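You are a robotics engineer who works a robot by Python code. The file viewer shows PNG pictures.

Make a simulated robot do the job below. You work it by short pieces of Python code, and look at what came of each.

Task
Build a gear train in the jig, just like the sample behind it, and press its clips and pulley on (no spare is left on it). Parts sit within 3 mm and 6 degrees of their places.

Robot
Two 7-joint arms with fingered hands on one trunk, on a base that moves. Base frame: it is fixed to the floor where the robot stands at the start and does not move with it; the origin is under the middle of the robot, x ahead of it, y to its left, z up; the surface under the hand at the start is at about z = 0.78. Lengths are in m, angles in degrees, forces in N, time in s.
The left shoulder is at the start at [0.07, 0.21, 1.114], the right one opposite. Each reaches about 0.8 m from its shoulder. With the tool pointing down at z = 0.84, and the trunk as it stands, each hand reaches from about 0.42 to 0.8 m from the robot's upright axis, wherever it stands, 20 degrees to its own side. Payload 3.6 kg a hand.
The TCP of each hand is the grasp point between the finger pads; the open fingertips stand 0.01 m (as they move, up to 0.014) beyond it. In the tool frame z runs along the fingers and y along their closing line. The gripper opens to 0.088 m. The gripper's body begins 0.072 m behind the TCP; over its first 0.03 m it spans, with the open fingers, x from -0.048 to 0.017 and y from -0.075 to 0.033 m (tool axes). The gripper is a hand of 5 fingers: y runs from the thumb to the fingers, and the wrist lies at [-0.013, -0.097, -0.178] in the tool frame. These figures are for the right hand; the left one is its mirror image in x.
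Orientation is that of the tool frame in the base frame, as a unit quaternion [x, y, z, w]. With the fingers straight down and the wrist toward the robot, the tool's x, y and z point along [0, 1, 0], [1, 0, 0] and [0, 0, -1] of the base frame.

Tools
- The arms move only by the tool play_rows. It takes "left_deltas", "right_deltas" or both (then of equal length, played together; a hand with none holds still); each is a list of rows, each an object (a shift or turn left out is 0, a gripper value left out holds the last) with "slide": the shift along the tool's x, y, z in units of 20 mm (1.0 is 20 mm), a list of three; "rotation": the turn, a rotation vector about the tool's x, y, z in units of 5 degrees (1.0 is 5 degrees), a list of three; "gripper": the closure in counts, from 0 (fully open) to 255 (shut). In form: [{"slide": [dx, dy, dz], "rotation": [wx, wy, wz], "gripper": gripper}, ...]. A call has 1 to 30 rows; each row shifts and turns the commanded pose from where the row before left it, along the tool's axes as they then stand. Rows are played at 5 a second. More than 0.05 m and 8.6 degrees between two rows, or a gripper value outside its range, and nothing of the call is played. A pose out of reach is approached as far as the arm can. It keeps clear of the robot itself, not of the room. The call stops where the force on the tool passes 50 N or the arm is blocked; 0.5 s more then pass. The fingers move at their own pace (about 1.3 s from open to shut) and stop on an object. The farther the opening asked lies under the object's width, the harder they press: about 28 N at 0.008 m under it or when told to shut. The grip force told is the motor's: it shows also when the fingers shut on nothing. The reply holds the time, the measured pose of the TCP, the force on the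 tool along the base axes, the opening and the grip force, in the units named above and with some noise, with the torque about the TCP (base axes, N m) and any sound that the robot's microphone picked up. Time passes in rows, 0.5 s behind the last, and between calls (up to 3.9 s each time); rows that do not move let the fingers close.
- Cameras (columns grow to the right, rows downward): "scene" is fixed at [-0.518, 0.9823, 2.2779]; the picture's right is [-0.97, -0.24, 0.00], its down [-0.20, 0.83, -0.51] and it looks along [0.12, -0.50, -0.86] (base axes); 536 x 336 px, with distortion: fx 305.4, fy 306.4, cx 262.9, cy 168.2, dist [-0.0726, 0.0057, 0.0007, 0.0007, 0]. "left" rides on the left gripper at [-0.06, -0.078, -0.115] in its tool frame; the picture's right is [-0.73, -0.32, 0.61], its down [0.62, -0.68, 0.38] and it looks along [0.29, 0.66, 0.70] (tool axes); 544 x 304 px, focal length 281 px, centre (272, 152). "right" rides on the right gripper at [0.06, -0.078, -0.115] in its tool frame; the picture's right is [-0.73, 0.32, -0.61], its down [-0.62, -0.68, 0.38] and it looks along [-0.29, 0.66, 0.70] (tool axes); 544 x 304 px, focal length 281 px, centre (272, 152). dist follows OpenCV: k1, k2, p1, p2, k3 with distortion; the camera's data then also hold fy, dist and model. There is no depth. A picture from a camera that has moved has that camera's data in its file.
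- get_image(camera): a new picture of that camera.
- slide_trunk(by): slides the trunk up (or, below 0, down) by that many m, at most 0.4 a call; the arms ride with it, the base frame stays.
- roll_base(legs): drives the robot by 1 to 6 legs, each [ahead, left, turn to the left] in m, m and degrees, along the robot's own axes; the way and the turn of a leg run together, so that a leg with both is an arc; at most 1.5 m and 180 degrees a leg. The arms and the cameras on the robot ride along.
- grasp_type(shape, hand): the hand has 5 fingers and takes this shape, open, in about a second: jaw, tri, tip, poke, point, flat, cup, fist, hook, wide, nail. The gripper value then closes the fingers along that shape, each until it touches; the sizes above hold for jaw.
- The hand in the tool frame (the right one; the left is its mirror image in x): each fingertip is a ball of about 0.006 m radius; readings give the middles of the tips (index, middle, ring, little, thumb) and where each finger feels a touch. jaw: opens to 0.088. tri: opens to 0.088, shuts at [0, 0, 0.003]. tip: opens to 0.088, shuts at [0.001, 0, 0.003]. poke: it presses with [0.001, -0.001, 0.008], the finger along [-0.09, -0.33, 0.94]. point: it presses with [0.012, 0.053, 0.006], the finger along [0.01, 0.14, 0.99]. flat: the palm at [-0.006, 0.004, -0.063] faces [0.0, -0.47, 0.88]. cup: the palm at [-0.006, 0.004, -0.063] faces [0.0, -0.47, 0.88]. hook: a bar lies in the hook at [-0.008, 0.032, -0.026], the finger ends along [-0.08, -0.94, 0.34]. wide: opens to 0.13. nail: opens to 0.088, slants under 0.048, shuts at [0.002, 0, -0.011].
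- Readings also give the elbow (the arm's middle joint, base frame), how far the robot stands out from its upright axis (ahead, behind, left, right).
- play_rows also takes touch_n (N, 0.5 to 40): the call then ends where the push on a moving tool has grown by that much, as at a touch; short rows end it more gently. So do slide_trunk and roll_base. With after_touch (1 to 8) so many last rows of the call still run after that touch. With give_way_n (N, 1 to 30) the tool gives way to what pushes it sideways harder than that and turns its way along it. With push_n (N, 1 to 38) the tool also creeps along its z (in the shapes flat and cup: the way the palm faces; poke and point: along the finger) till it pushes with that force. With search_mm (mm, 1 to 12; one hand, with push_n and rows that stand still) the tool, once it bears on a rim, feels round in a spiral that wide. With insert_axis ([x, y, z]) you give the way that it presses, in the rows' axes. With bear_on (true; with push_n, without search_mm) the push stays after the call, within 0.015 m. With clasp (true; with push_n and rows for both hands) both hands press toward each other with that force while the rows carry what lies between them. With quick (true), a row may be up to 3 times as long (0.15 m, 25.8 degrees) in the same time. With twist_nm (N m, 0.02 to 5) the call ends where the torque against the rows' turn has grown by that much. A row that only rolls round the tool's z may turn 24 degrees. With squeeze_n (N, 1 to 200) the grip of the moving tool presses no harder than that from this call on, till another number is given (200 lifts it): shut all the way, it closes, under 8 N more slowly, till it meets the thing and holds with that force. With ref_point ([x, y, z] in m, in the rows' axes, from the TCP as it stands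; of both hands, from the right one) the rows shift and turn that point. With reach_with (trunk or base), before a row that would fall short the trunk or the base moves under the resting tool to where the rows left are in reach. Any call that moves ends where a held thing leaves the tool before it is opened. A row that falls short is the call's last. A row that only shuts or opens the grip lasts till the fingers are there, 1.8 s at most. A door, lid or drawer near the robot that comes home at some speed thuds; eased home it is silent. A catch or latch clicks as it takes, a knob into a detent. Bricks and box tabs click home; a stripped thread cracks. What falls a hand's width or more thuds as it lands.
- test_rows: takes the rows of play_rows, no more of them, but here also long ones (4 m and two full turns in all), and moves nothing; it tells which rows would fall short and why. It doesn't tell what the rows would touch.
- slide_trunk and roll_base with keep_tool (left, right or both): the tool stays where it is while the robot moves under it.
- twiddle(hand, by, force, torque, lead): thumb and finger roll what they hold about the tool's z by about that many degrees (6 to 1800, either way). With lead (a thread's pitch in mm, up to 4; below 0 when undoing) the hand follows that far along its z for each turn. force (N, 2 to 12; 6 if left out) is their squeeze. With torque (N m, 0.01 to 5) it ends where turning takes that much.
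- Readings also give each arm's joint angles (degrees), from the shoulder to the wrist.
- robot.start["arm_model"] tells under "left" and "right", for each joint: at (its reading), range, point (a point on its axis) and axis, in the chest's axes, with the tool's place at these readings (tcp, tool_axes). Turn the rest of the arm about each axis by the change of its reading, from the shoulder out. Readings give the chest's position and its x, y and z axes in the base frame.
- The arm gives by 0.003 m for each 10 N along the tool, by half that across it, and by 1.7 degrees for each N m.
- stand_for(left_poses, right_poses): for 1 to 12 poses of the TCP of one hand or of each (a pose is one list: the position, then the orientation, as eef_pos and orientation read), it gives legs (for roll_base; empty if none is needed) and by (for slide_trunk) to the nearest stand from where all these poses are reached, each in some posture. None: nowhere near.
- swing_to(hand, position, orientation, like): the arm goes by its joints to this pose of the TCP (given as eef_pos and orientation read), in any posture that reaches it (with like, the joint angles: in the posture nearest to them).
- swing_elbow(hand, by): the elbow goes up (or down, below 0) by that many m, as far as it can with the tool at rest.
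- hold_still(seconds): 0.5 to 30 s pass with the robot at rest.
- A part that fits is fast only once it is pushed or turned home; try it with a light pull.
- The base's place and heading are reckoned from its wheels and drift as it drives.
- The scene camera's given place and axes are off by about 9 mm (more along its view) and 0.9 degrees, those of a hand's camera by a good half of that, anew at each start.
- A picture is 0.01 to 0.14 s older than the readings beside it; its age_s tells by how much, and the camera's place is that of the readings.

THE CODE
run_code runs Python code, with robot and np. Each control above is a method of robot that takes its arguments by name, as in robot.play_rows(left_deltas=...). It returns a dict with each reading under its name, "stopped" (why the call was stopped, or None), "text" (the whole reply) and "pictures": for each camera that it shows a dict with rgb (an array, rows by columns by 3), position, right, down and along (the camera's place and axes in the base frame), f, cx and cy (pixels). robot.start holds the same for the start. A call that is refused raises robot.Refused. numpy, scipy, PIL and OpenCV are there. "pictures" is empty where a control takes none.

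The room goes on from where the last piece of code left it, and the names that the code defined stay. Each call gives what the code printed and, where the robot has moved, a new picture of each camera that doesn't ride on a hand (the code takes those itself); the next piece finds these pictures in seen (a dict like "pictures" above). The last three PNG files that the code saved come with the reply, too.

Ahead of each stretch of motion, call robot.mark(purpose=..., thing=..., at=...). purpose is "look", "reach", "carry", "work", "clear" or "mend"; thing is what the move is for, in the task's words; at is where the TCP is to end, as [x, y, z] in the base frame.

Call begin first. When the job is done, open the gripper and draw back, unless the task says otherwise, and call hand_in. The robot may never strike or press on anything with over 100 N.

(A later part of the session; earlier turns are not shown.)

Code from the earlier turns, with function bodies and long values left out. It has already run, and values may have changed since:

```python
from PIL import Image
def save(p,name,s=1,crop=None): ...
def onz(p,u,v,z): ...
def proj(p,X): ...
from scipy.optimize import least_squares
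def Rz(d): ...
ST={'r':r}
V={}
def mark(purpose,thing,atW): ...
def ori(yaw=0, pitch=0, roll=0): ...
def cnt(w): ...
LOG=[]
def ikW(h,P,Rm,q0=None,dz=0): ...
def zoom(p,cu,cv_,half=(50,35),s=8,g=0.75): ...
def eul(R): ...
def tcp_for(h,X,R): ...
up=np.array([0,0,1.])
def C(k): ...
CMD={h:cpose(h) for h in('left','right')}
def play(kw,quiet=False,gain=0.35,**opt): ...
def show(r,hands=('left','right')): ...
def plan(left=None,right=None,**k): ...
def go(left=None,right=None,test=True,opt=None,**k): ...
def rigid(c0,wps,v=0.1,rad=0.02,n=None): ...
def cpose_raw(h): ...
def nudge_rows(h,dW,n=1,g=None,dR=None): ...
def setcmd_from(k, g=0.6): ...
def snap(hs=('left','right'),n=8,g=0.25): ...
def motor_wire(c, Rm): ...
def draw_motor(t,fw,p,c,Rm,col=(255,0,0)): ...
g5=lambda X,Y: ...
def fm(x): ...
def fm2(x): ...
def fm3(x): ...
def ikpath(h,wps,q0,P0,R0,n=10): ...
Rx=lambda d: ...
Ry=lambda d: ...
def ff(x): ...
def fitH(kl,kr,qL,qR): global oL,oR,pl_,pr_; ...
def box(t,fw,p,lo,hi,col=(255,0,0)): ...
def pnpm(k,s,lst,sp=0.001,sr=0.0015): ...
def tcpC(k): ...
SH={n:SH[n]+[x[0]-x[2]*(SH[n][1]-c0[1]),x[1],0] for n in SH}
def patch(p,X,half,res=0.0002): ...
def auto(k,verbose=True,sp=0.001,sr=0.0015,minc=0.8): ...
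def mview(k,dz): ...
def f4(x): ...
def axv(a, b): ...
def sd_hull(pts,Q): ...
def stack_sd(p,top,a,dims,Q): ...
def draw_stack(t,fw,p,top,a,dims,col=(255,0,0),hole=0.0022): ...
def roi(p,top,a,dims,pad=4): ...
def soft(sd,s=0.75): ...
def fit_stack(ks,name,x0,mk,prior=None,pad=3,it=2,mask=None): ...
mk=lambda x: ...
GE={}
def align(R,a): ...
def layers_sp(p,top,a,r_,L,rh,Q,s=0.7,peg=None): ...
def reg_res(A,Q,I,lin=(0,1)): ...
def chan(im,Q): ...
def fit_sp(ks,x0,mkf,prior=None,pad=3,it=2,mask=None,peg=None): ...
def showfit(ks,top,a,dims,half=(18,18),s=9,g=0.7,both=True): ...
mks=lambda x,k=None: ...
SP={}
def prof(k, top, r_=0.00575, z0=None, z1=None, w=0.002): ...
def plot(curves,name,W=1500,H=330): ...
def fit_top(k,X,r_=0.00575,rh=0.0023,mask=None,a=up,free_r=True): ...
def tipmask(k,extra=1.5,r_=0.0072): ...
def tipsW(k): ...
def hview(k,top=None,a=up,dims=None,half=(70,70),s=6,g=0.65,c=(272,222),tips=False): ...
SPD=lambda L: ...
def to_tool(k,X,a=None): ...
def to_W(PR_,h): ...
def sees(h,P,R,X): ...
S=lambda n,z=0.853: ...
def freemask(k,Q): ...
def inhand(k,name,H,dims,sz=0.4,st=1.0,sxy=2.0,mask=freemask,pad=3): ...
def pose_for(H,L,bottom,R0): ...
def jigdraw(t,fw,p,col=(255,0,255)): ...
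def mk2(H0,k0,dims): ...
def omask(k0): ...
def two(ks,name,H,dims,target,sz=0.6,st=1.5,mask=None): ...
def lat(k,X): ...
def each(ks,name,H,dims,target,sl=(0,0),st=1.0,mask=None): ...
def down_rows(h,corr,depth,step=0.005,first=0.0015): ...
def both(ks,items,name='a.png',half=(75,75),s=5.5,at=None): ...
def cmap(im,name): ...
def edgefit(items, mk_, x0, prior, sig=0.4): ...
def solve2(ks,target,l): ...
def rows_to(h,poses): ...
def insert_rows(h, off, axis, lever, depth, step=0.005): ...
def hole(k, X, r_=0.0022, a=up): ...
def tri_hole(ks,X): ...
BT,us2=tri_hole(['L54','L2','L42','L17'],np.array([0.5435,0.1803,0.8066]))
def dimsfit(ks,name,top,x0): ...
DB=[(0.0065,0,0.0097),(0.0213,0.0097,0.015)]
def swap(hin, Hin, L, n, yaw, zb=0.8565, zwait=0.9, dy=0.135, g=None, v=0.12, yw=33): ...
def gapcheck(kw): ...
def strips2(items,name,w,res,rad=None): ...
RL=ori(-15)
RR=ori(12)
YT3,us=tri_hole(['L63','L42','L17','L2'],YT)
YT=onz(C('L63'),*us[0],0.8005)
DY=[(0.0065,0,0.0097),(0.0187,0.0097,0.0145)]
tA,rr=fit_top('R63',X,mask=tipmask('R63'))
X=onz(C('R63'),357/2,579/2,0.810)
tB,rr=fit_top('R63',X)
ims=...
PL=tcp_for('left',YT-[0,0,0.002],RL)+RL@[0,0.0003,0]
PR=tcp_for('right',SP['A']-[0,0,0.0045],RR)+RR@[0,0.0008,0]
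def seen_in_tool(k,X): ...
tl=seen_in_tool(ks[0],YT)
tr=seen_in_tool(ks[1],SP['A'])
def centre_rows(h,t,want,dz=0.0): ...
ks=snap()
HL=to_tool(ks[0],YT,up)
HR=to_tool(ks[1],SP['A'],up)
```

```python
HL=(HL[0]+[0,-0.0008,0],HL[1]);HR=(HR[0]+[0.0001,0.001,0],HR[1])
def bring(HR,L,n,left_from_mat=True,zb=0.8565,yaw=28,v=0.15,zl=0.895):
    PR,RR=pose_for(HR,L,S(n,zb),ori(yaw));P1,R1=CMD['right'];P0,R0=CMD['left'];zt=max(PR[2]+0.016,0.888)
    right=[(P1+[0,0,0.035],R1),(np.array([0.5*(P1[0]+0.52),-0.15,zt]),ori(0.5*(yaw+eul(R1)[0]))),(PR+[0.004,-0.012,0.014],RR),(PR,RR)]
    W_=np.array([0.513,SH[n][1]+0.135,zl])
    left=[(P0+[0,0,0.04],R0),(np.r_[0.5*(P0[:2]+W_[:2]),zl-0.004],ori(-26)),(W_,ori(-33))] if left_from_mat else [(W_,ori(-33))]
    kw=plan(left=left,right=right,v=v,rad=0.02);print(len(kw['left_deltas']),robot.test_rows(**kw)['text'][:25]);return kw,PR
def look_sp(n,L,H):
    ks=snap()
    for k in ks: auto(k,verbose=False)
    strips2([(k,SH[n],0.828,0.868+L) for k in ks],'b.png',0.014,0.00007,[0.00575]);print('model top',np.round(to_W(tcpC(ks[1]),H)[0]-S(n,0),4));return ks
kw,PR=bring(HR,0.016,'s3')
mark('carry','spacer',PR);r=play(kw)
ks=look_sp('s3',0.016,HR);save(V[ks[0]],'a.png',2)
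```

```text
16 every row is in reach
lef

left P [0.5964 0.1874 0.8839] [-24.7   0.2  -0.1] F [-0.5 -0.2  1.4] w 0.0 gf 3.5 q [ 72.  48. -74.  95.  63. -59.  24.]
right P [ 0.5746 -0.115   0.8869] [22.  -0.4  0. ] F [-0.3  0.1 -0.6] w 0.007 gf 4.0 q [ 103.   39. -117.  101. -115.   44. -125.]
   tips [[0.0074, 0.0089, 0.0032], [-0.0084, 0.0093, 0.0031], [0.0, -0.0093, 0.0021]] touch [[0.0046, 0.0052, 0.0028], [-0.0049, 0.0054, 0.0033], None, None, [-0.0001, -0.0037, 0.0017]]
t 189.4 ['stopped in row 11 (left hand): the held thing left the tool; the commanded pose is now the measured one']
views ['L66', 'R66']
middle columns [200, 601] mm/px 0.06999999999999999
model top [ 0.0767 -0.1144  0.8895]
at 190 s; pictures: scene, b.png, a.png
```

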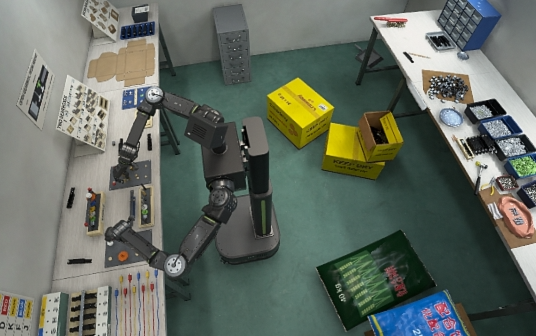

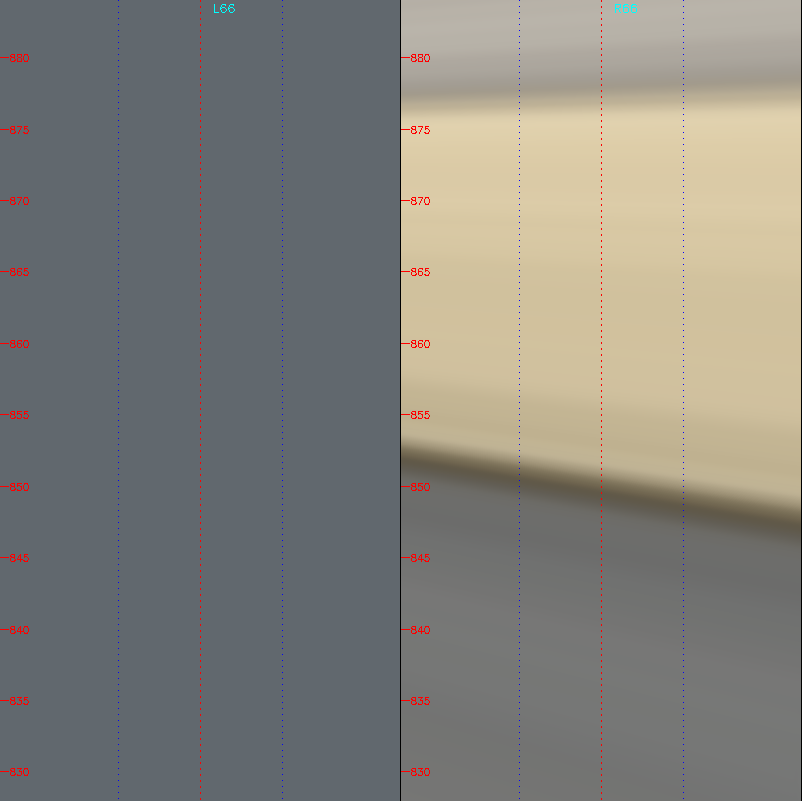

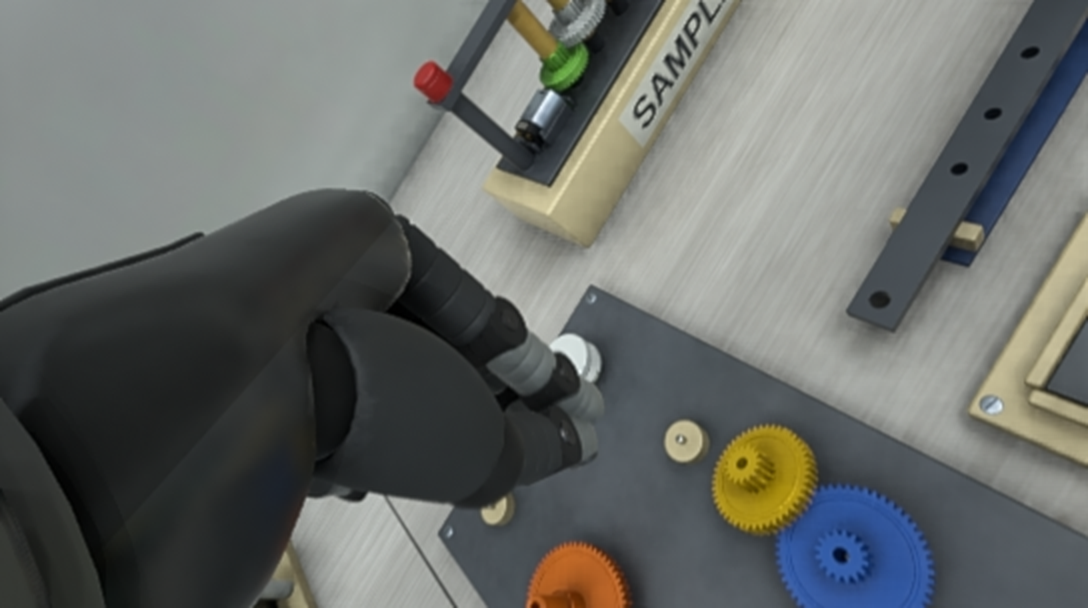

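```python
print(LOG[-1][:1500])
auto('L66');auto('R66');p=C('L66')
X=onz(p,741/2,464/2,0.805);print(X)
def mkg(dims): return lambda x:(x[:3]/1000,axv(x[3],x[4]),dims)
def fit_gear(ks,name,x0,dims,zprior=None,mask=None,holes=True):
    x=np.array(x0,float);m_=mkg(dims)
    for _ in range(2):
        D=[]
        for k in ks:
            p=C(k);Q=roi(p,*m_(x),3);Q=Q[tipmask(k)(Q)]
            if mask is not None:Q=Q[mask(k,Q)]
            D.append((p,Q,cmap(p['rgb'],name)[Q[:,1].astype(int),Q[:,0].astype(int)],hole(k,m_(x)[0],a=m_(x)[1]) if holes else None))
        f=lambda x:np.r_[np.concatenate([np.r_[(soft(stack_sd(p,*m_(x),Q))-m)/0.25,np.repeat((proj(p,m_(x)[0])-u)/0.3,4) if holes else []] for p,Q,m,u in D]),zprior(x) if zprior else []]
        x=least_squares(f,x,loss='cauchy').x
    return x
DY=[(0.0065,0,0.0095),(0.0187,0.0095,0.0145)]
low=lambda x:(lambda t,a,d:(t[2]-a[2]*0.0145-0.0187*np.hypot(a[0],a[1]))*1000)(*mkg(DY)(x))
x=fit_gear(['L66'],'yellow',[*(X*1000),15,0],DY,lambda x:[(low(x)-785.7)/0.1]);print(np.round(x,1),low(x));GE['yellow']=x
t,fw,bw=zoom(p,400,252,(75,50),9,0.7);t2=t.copy();draw_stack(t2,fw,p,*mkg(DY)(x));draw_stack(t2,fw,p,BT,up,DB,(255,255,0))
Image.fromarray(t2).save('a.png')
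```

```text
t: 189.4
left_eef_pos: [0.2797, 0.7001, 0.8848]
left_orientation: [0.708, 0.707, 0.002, -0.002]
left_contact_force: [-0.4, -0.4, 1.4]
left_wrist_torque: [0.03, 0.05, -0.01]
left_width: 0.0
left_grasp_force: 3.5
left_shape: tri
left_fingertips: [[-0.0085, 0.0044, 0.0044], [0.007, 0.0038, 0.0037], [0.0209, -0.0062, -0.0476], [0.0298, -0.0061, -0.0525], [-0.0007, -0.0059, 0.0033]]
left_joint angles: [71.5, 48.5, -73.6, 95.4, 63.4, -59.0, 23.9]
left_elbow: [-0.1042, 0.7882, 1.0529]
right_eef_pos: [0.3844, 0.418, 0.8857]
right_orientation: [0.37, 0.929, -0.002, 0.002]
right_contact_force: [-0.3, 0.0, -0.6]
right_wrist_torque: [0.03, 0.02, 0.01]
right_width: 0.007
right_grasp_force: 4.0
right_shape: tri
right_fingertips: [[0.0074, 0.0089, 0.0032], [-0.0084, 0.0093, 0.0031], [-0.0207, -0.0052, -0.052], [-0.0317, -0.0054, -0.057], [0.0, -0.0093, 0.0021]]
right_touch: [[0.0046, 0.0052, 0.0028], [-0.0049, 0.0054, 0.0033], -, -, [-0.0001, -0.0037, 0.0017]]
right_joint angles: [103.2, 38.6, -116.9, 100.9, -114.8, 43.5, -125.4]
right_elbow: [0.2582, 0.072, 1.1607]
left joints allow a turn about the tool's z of: [70.0, -110.0]
right joints allow a turn about the tool's z of: [110.0, -20.0]
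trunk travel left (down, up): [-0.652, 0.288]
robot x, y, heading: [-0.1854, 0.2831, 24.3]
stands out: [0.642, 0.267, 0.494, 0.457]
chest position: [-0.1857, 0.2857, 1.1161]
chest axes: [[0.9112, 0.4119, -0.004], [-0.4119, 0.9113, 0.0003], [0.0037, 0.0014, 1.0]]
stopped in row 11 (left hand): the held th
L66 fix [-0.3  0.1 -0.2  0.8  0.4  0.7] {'jfl': (0.89, 0.3), 'mLfr': (0.94, 0.6), 'mLfl': (0.97, 0.3), 'b1': (0.99, 0.0), 'b2': (0.96, 0.1), 'b3': (0.98, 0.0), 'bL': (0.93, 0.4)}
R66 fix [ 0.1 -0.1  0.5  0.4 -0.2 -1.3] {'jfr': (0.94, 0.2), 'b1': (0.98, 0.1), 'b2': (0.98, 0.1), 'b3': (0.97, 0.0), 'b4': (0.99, 0.0), 'b5': (0.97, 0.2), 'bR': (0.81, 0.8)}
[0.5817 0.1746 0.805 ]
[581.1 173.5 811.8  26.5  -5.9] 790.413416990838
at 190 s; pictures: a.png
```

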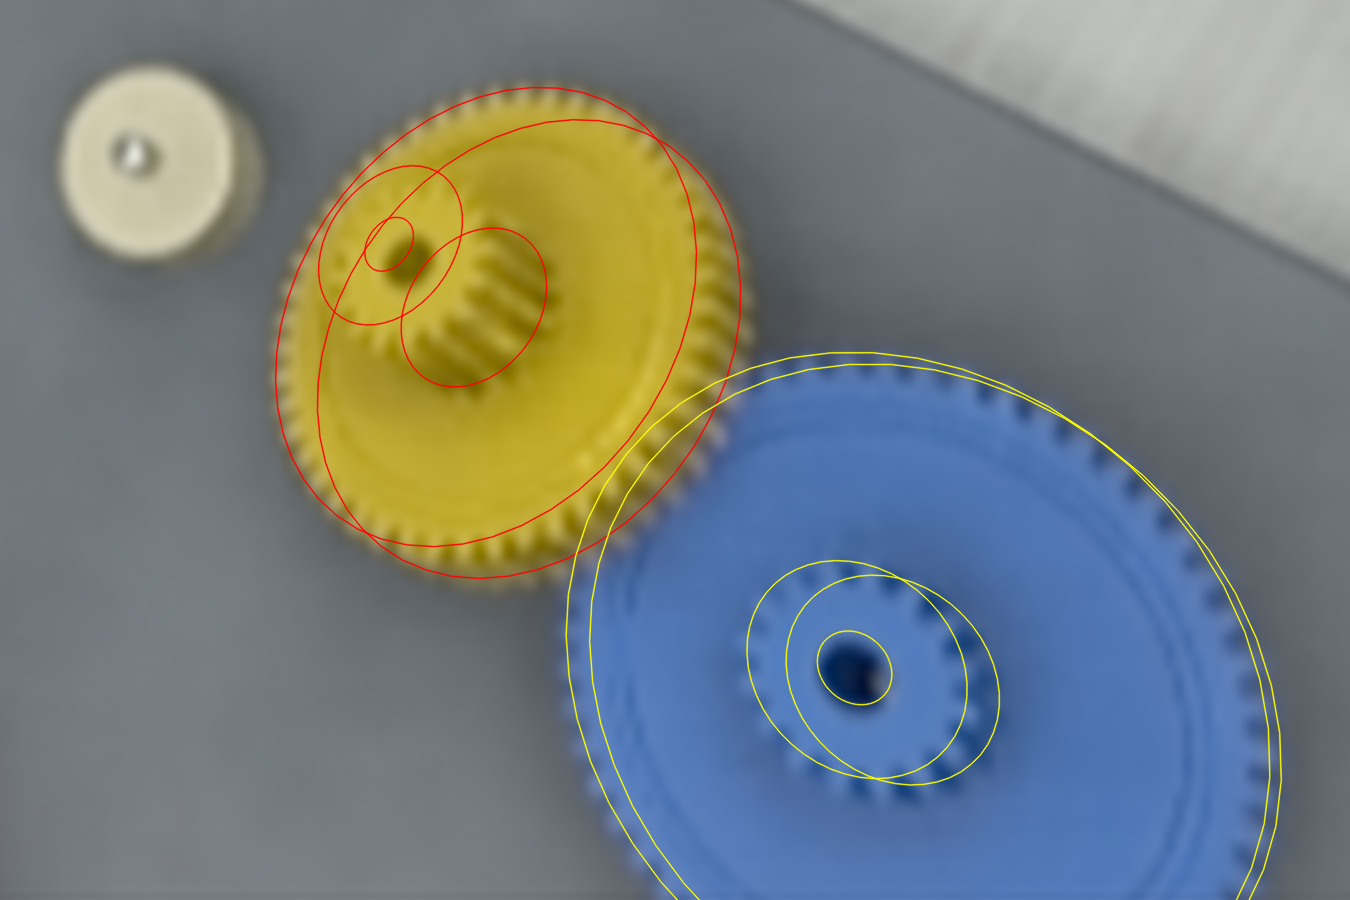

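```python
def fit_gear(ks,name,x0,mk_,prior=None,mask=None,holes=True):
    x=np.array(x0,float)
    rho=lambda e:np.sign(e)*np.sqrt(np.log1p(e*e))
    for _ in range(3):
        D=[]
        for k in ks:
            p=C(k);Q=roi(p,*mk_(x),3);Q=Q[tipmask(k)(Q)]
            if mask is not None:Q=Q[mask(k,Q)]
            D.append((p,Q,cmap(p['rgb'],name)[Q[:,1].astype(int),Q[:,0].astype(int)],hole(k,mk_(x)[0],a=mk_(x)[1]) if holes else None))
        f=lambda x:np.r_[np.concatenate([np.r_[0.4*rho((soft(stack_sd(p,*mk_(x),Q))-m)/0.25),(proj(p,mk_(x)[0])-u)/0.2 if holes else []] for p,Q,m,u in D]),prior(x) if prior else []]
        x=least_squares(f,x).x
    return x
mky=lambda x:(x[:3]/1000,axv(x[3],x[4]),[(0.0065,0,x[6]/1000),(x[5]/1000,x[6]/1000,x[7]/1000)])
def lowy(x):
    t,a,d=mky(x);return (t[2]-a[2]*d[1][2]-(d[1][0]-0.0004)*np.hypot(a[0],a[1]))*1000
# its size first, from the views in which it lay flat
xf=fit_gear(['L63','L42','L17','L2'],'yellow',[663,229.6,800.5,0,0,19,9.5,14.5],mky,lambda x:[x[3]/0.01,x[4]/0.01,(x[2]-x[7]-785.7)/0.3],mask=lambda k,Q:(Q[:,1]<proj(C(k),YT)[1]+12) if k=='L17' else np.ones(len(Q),bool));print(np.round(xf,2))
x=fit_gear(['L66'],'yellow',[*(X*1000),20,-4,*xf[5:]],mky,lambda x:np.r_[(lowy(x)-785.7)/0.2,(x[5:]-xf[5:])/0.2]);print(np.round(x,2),lowy(x));GE['yellow']=x
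t2=t.copy();draw_stack(t2,fw,p,*mky(x));Image.fromarray(t2).save('a.png')
g=robot.get_image(camera='left');print([k for k in g.keys()])
```

```text
[663.77 229.77 799.59   0.    -0.    19.04   9.19  13.09]
[582.19 174.14 804.82  22.24  -4.91  19.19   9.11  12.87] 785.6967120013713
['stopped', 'text', 'taken', 'pictures']
at 192 s; pictures: a.png
```

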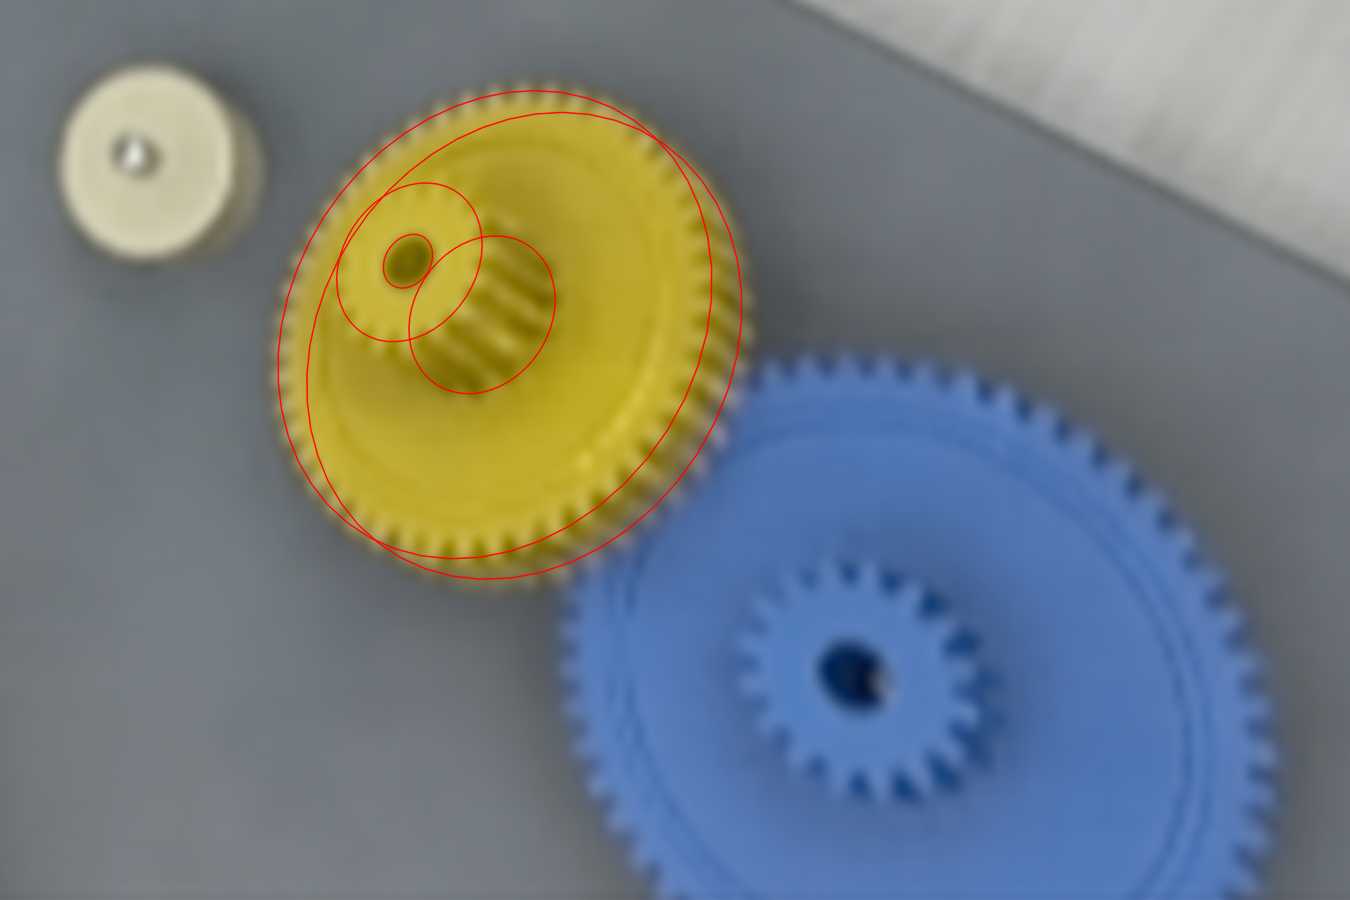

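```python
top,a,DY=mky(GE['yellow']);DY=[(0.0065,0,0.009),(0.0191,0.009,0.0137)]
for yw in(-10,-25,-40,-55):
    R_=align(ori(yw),a);P_=tcp_for('left',top-a*0.0028,R_)
    kw=plan(left=[(P_+a*0.03,R_),(P_,R_)],v=0.08)
    print(yw,np.round(eul(R_),1),np.round(ikW('left',P_,R_,ST['r']['left_joint angles'])[0]),robot.test_rows(**kw)['text'].split('\n')[0][:200])
```

```text
-10 [-10.1   0.7 -22.7] [  87.   33. -107.   76.   83.  -60.   37.] every row is in reach
-25 [-24.   -5.  -22.1] [  84.   35. -101.   72.   91.  -59.   14.] every row is in reach
-40 [-38.1 -10.5 -20.2] [ 81.  34. -97.  66. 102. -60.  -9.] every row is in reach
-55 [-52.7 -15.3 -17. ] [ 80.  31. -96.  56. 114. -66. -32.] every row is in reach
at 194 s; pictures: scene
```

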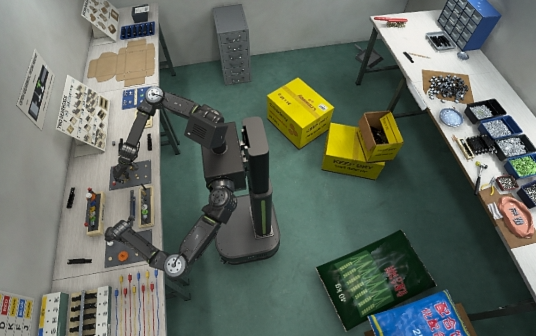

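```python
setcmd_from('L66',0.8);setcmd_from('R66',0.8)
RL=align(ori(-40),a);PL=tcp_for('left',top-a*0.0026,RL)
mark('mend','yellow gear',PL)
r=go(left=[(PL+a*0.045,RL),(PL+a*0.022,RL)],v=0.08,gl=cnt(0.017),rad=0.015)
k=snap(('left',))[0];auto(k)
xs=GE['yellow'].copy()
x=fit_gear(['L66',k],'yellow',xs,mky,lambda x:np.r_[(lowy(x)-785.7)/0.7,(x[5:]-xs[5:])/0.3],mask=lambda kk,Q:(Q[:,0]>305)|(Q[:,1]<220) if kk==k else np.ones(len(Q),bool));print(np.round(x,2),lowy(x))
Image.fromarray(showfit(['L66',k],*mky(x),(48,45),5)).save('a.png');print(tcpC(k)[0]-(PL+a*0.022))
```

```text
L66 marks-cmd [-0.3  0.6  0. ]
R66 marks-cmd [0.1 0.  0.3]
   left rest-cmd mm [-0.4  0.2 -0.2]
left P [0.5902 0.1726 0.825 ] [-37.9 -10.4 -20. ] F [-0.3 -0.3 -0.6] w 0.0144 gf 0.1 q [ 74.  33. -79.  66.  89. -70.  -7.]
t 197.6 []
views ['L67']
L67 fix [ 0.3  0.5  0.4 -0.5 -0.4  0.4] {'jfl': (0.86, 0.2), 'mLnr': (0.82, 0.1), 'b1': (0.99, 0.1), 'b2': (1.0, 0.3), 'bL': (0.96, 0.4)}
[582.32 173.97 804.17  22.59  -5.34  19.24   8.96  12.25] 785.5154402235347
[0.0001 0.0005 0.0003]
at 198 s; pictures: scene, a.png
```

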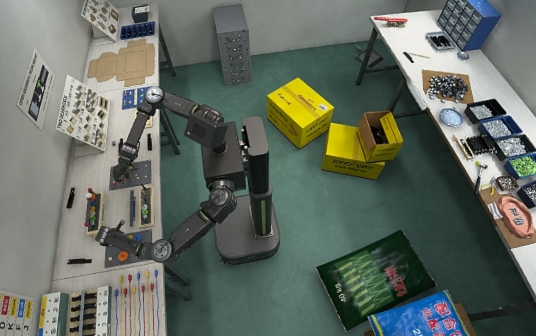

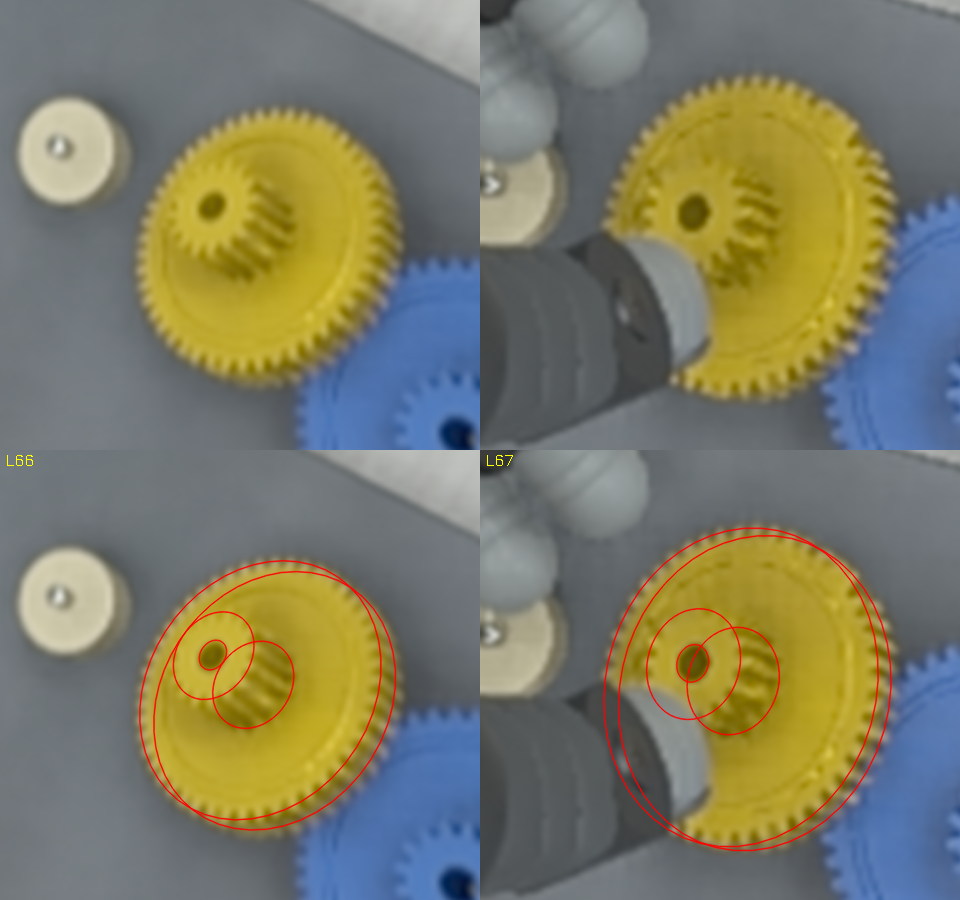

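```python
setcmd_from('L67');GE['yellow']=x;top,a,_=mky(x)
RL=align(ori(-40),a);PL=tcp_for('left',top-a*0.0026,RL)-RL@[0,0.0003,0]
r=go(left=[(PL,RL)],v=0.03,opt=dict(touch_n=2))
k=snap(('left',))[0];auto(k)
P_,R_=tcpC(k);tl=R_.T@(top-P_);print('top in tool',tl*1000)
Image.fromarray(hview(k,top,a,DY,half=(52,52),s=9,c=(285,215))).save('a.png')
```

```text
L67 marks-cmd [0.3 0.5 0.4]

left P [0.583  0.1751 0.8047] [-38.3 -10.2 -20.7] F [-0.   1.1 -0.1] w 0.0161 gf 0.2 q [ 72.  34. -80.  66.  88. -69.  -8.]
   tips [[-0.0062, 0.0146, 0.0027], [0.0076, 0.0143, 0.0032], [0.0001, -0.0156, 0.0025]] touch [None, [0.0102, 0.0125, 0.0106], None, None, None]
t 199.8 ["stopped in row 6 (left hand): the force on the tool changed by as much as was asked; the commanded pose now lies on the row's line, as far along as the tool got"]
views ['L68']
L68 fix [-0.4 -0.2  0.4 -0.5 -0.1 -0.3] {'jfl': (0.87, 0.0), 'mLnr': (0.82, 0.1), 'b1': (0.99, 0.3), 'bL': (0.99, 0.2)}
top in tool [-0.4954  0.9142  1.1059]
at 200 s; pictures: scene, a.png
```

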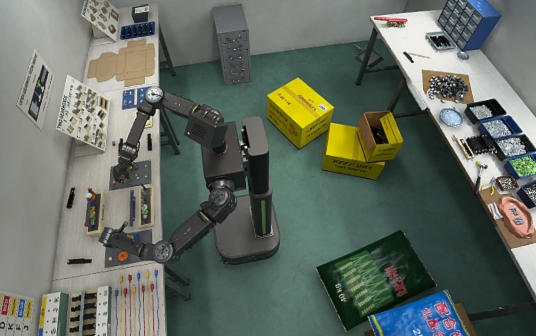

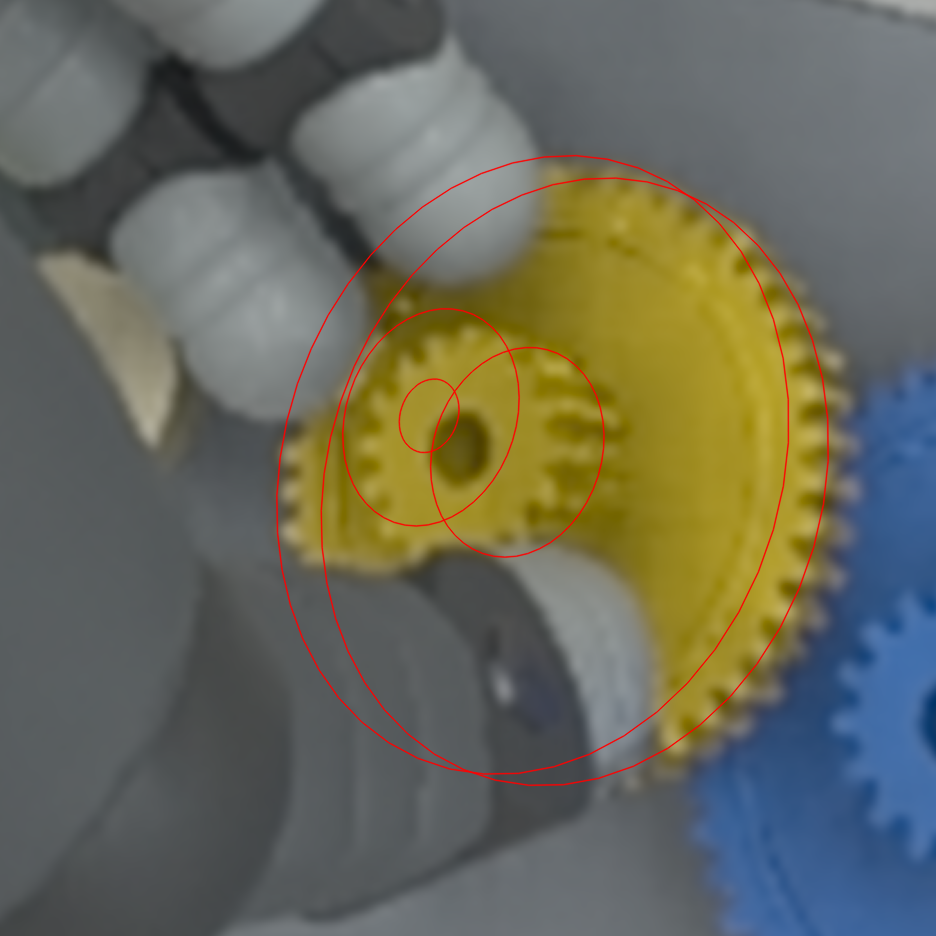

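```python
xs=GE['yellow'].copy();x0=xs.copy();X0=onz(C(k),285-52+460/9,215-52+450/9,0.8035);x0[:3]=X0*1000
x=fit_gear([k],'yellow',x0,mky,lambda x:np.r_[(lowy(x)-785.5)/0.3,(x[5:]-xs[5:])/0.1],mask=lambda kk,Q:(Q[:,0]>307)|((Q[:,1]<222)&(Q[:,1]>212))|((Q[:,1]<200)&(Q[:,0]>295)));print(np.round(x,2),lowy(x))
t2_,a2_,_=mky(x);print('in tool',R_.T@(t2_-P_)*1000,np.degrees(R_.T@a2_)[:2])
p=C(k);t,fw,bw=zoom(p,320,225,(95,70),7,0.65);draw_stack(t,fw,p,t2_,a2_,DY);draw_stack(t,fw,p,BT,up,DB,(255,255,0));Image.fromarray(t).save('a.png')
print(P_+R_@np.array([0.0102,0.0125,0.0106]))
```

```text
[580.57 175.27 801.76  14.18   0.86  19.11   8.98  12.2 ] 785.3430440352093
in tool [-0.1311 -0.2809  4.1057] [ -0.6014 -10.0625]
[0.5933 0.1758 0.7895]
at 200 s; pictures: a.png
```

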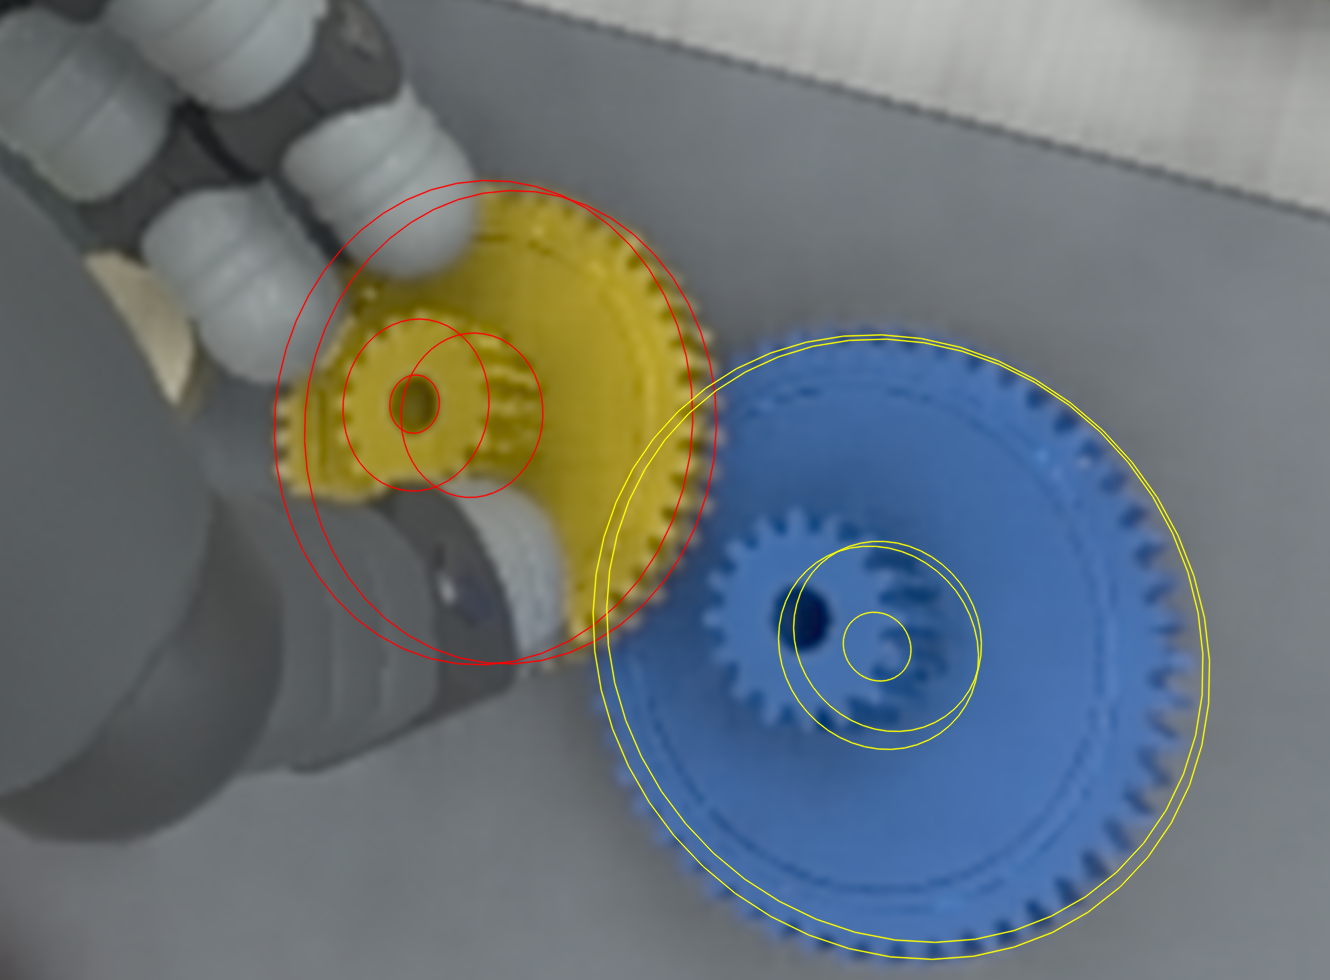

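```python
setcmd_from(k);GE['yellow']=x;top,a,_=mky(x)
RL=align(ori(-40),a);PL=top-RL@[0,0.0003,0.0035]
r=go(left=[(PL,RL)],n=4)
r=play({'left_deltas':nudge_rows('left',-a*0.0035,4)},touch_n=2)
k=snap(('left',))[0];auto(k)
xs=GE['yellow'].copy()
x=fit_gear([k],'yellow',xs,mky,lambda x:np.r_[(lowy(x)-785.5)/0.3,(x[5:]-xs[5:])/0.1],mask=lambda kk,Q:(Q[:,0]>307)|((Q[:,1]<222)&(Q[:,1]>212))|((Q[:,1]<200)&(Q[:,0]>295)));print(np.round(x,2),lowy(x))
P_,R_=tcpC(k);t2_,a2_,_=mky(x);print('in tool',R_.T@(t2_-P_)*1000,np.degrees(R_.T@a2_)[:2])
p=C(k);t,fw,bw=zoom(p,320,225,(95,70),7,0.65);draw_stack(t,fw,p,t2_,a2_,DY);draw_stack(t,fw,p,BT,up,DB,(255,255,0));Image.fromarray(t).save('a.png')
```

```text
L68 marks-cmd [-0.4 -0.4  0.4]
   left rest-cmd mm [ 0.1 -1.  -0. ]
left P [0.5814 0.1746 0.8052] [-39.  -10.1 -10.6] F [-0.5  0.1  0.6] w 0.0149 gf 0.2 q [ 68.  40. -77.  76.  87. -59.  -6.]
t 201.4 []

left P [0.5803 0.1738 0.8047] [-39.  -10.  -10.6] F [-0.6 -0.1  1.7] w 0.0148 gf 0.1 q [ 68.  40. -77.  76.  87. -59.  -6.]
   tips [[-0.0069, 0.0142, 0.0041], [0.0084, 0.0141, 0.0032], [0.0001, -0.0156, 0.0025]] touch [None, [0.0073, 0.012, 0.0095], None, None, None]
t 203.0 ["stopped in row 4 (left hand): the force on the tool changed by as much as was asked; the commanded pose now lies on the row's line, as far along as the tool got"]
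views ['L69']
L69 fix [ 0.   0.5 -0.8 -0.  -0.2 -0.3] {'jfl': (0.95, 0.2), 'mLnr': (0.87, 0.2), 'b1': (0.99, 0.2), 'bL': (0.98, 0.2)}
[580.3  175.38 800.93  10.04   5.36  19.     8.99  12.16] 785.3550075114474
in tool [ 1.0549 -0.2763  3.0822] [ 0.4966 -6.1579]
at 203 s; pictures: scene, a.png
```

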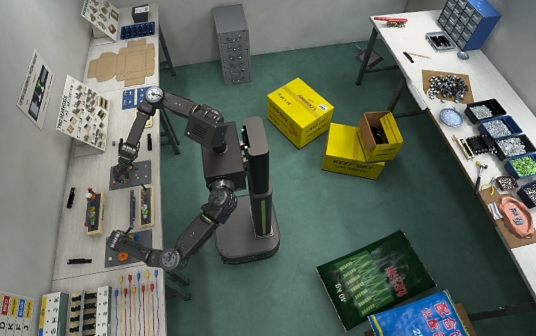

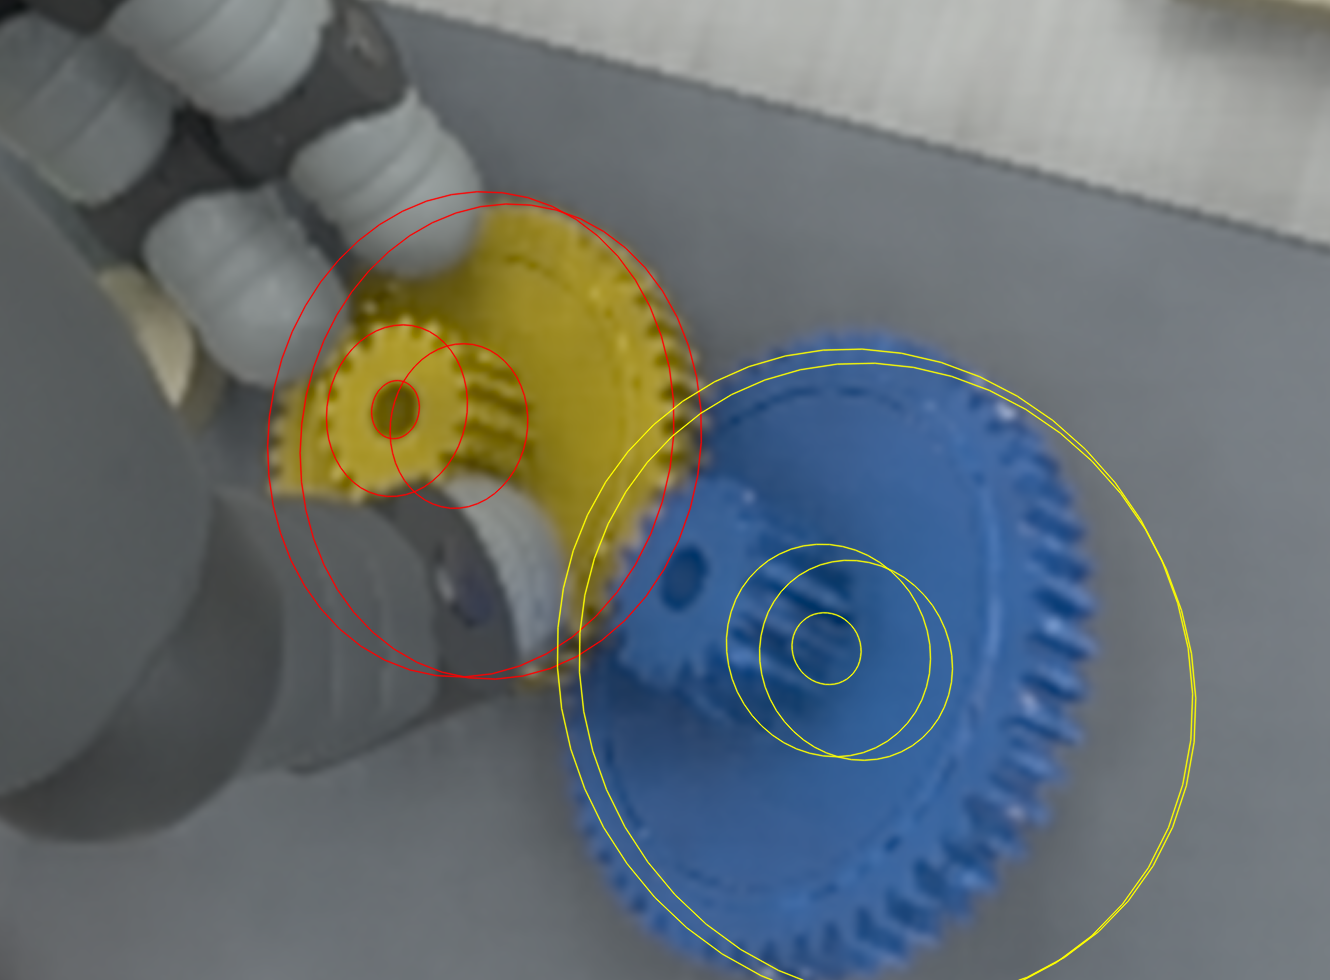

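```python
setcmd_from(k);GE['yellow']=x;top,a,_=mky(x)
RL=align(ori(-40),a);PL=top-RL@[0,0.0003,0.0022]
r=go(left=[(PL,RL)],n=3)
r=play({'left_deltas':nudge_rows('left',-a*0.0025,3)},touch_n=2.5)
k=snap(('left',))[0];auto(k)
xs=GE['yellow'].copy()
ym=lambda kk,Q:((Q[:,0]>305)&(Q[:,1]<220))|((Q[:,1]<222)&(Q[:,1]>212))|((Q[:,1]<200)&(Q[:,0]>295))
x=fit_gear([k],'yellow',xs,mky,lambda x:np.r_[(lowy(x)-785.5)/0.3,(x[5:]-xs[5:])/0.1],mask=ym);print(np.round(x,2),lowy(x))
P_,R_=tcpC(k);t2_,a2_,_=mky(x);print('in tool',R_.T@(t2_-P_)*1000,np.degrees(R_.T@a2_)[:2])
p=C(k);t,fw,bw=zoom(p,320,225,(95,70),7,0.65);draw_stack(t,fw,p,t2_,a2_,DY);Image.fromarray(t).save('a.png')
```

```text
L69 marks-cmd [-0.   0.5 -0.8]
   left rest-cmd mm [1.2 1.3 0.8]
left P [0.5816 0.177  0.8039] [-39.6 -10.2  -4.1] F [-1.   0.1  3.1] w 0.0197 gf 1.0 q [ 65.  44. -74.  80.  87. -53.  -8.]
   tips [[-0.0079, 0.0149, 0.0033], [0.0068, 0.0151, 0.0035], [0.0003, -0.0163, 0.0019]] touch [[-0.0039, 0.0155, 0.0097], [0.0026, 0.0128, 0.0102], None, None, [-0.0032, -0.0178, 0.01]]
t 204.3 []
   left rest-cmd mm [-0.2  0.1  1.3]
left P [0.5803 0.1761 0.8022] [-39.6 -10.1  -4.1] F [ 0.  -0.1  4.3] w 0.0153 gf 1.2 q [ 64.  44. -74.  80.  87. -52.  -8.]
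   tips [[-0.0068, 0.0119, 0.0028], [0.0076, 0.0104, 0.002], [0.0001, -0.0121, 0.0027]] touch [None, [0.0111, 0.0082, 0.0074], None, None, None]
t 205.7 []
views ['L70']
L70 fix [ 0.4 -0.2 -0.9  0.1  0.1  0.3] {'jfl': (0.93, 0.2), 'b1': (0.99, 0.1), 'b2': (0.99, 0.0), 'bL': (0.98, 0.2)}
[580.35 174.32 798.16   0.34   1.53  19.     8.99  12.15] 785.4983767527057
in tool [-1.0108  0.8993  2.7417] [-8.8132 -4.8046]
at 206 s; pictures: scene, a.png
```

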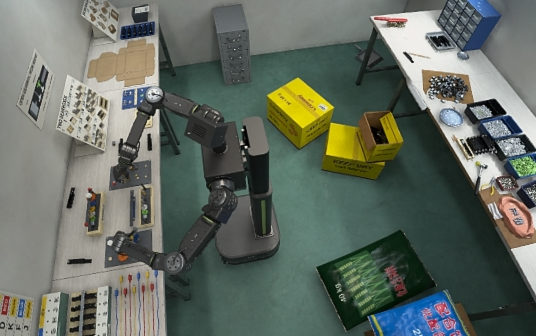

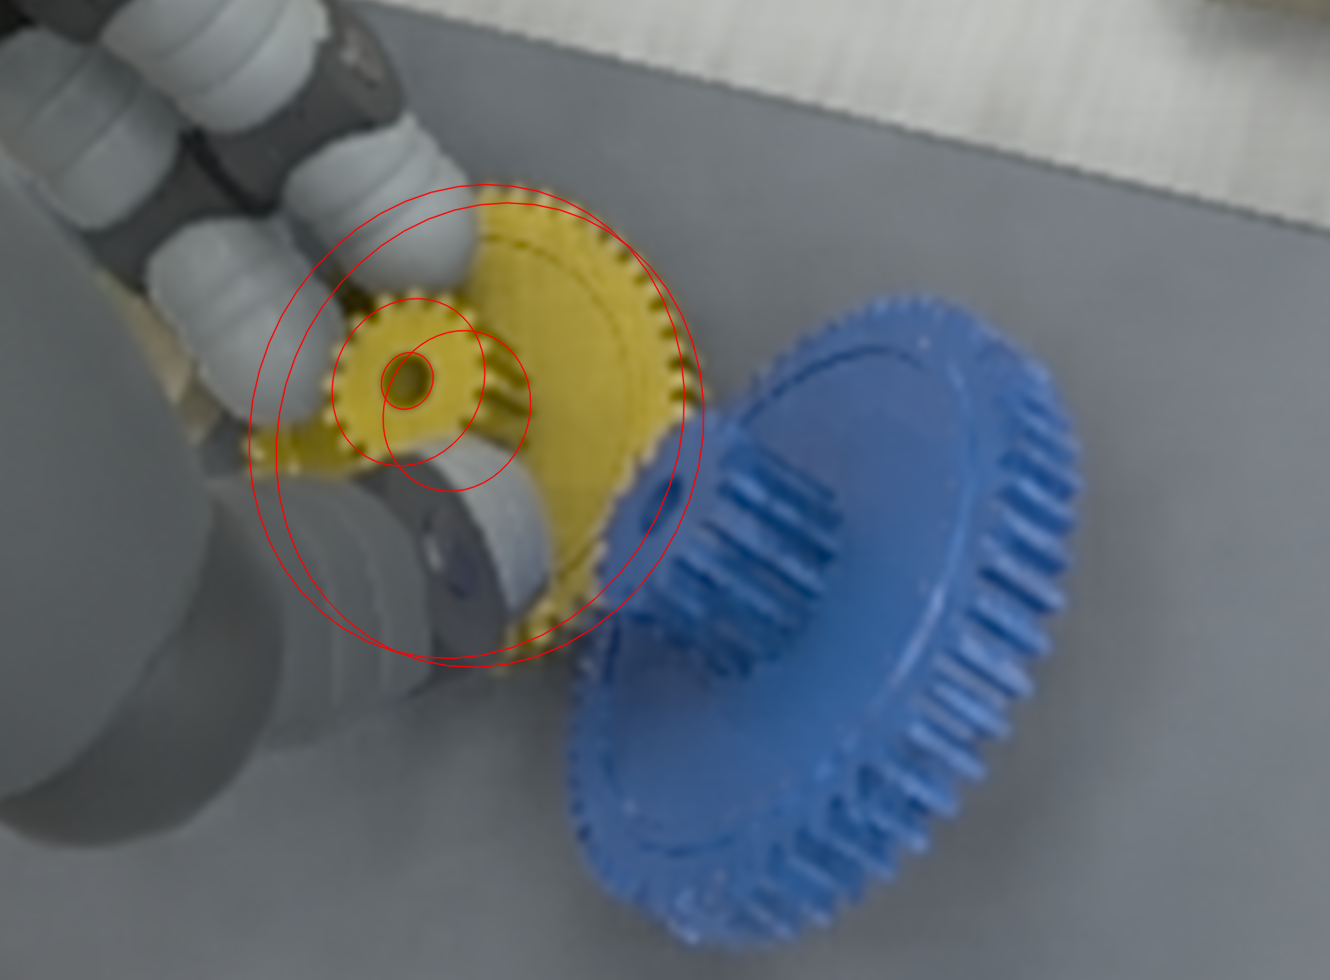

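```python
setcmd_from(k,0.8)
u=hole(k,t2_);YT=onz(C(k),*u,0.7993);print(YT,CMD['left'][0])
RL=ori(-40);PL=YT-RL@[0,0.0003,0.0026]
r=go(left=[(PL,RL)],n=4,gl=cnt(0.015))
k=snap(('left',))[0];auto(k)
tl=seen_in_tool(k,YT)
p=C(k);t,fw,bw=zoom(p,320,225,(95,70),7,0.65);draw_stack(t,fw,p,YT,up,DY);Image.fromarray(t).save('a.png')
```

```text
L70 marks-cmd [ 0.4 -0.1 -0.7]
[0.5797 0.1745 0.7993] [0.5807 0.1759 0.8009]
   left rest-cmd mm [-0.1 -1.  -0.4]
left P [0.5794 0.1737 0.8015] [-39.9   0.   -0. ] F [-0.4 -0.   1.6] w 0.0148 gf 0.0 q [ 64.  47. -77.  90.  71. -46.   3.]
   tips [[-0.0075, 0.0141, 0.0039], [0.0066, 0.0144, 0.0041], [0.0003, -0.0143, 0.0034]] touch [None, [0.0099, 0.013, 0.0113], None, None, None]
t 207.1 []
views ['L71']
L71 fix [ 0.   0.8 -0.7 -0.1  0.2  0.8] {'jfl': (0.94, 0.1), 'b1': (0.99, 0.3), 'bL': (0.8, 0.6)}
L71 bore in tool [-0.24 -0.02  1.69] W [0.5792 0.1748 0.7993]
at 207 s; pictures: scene, a.png
```

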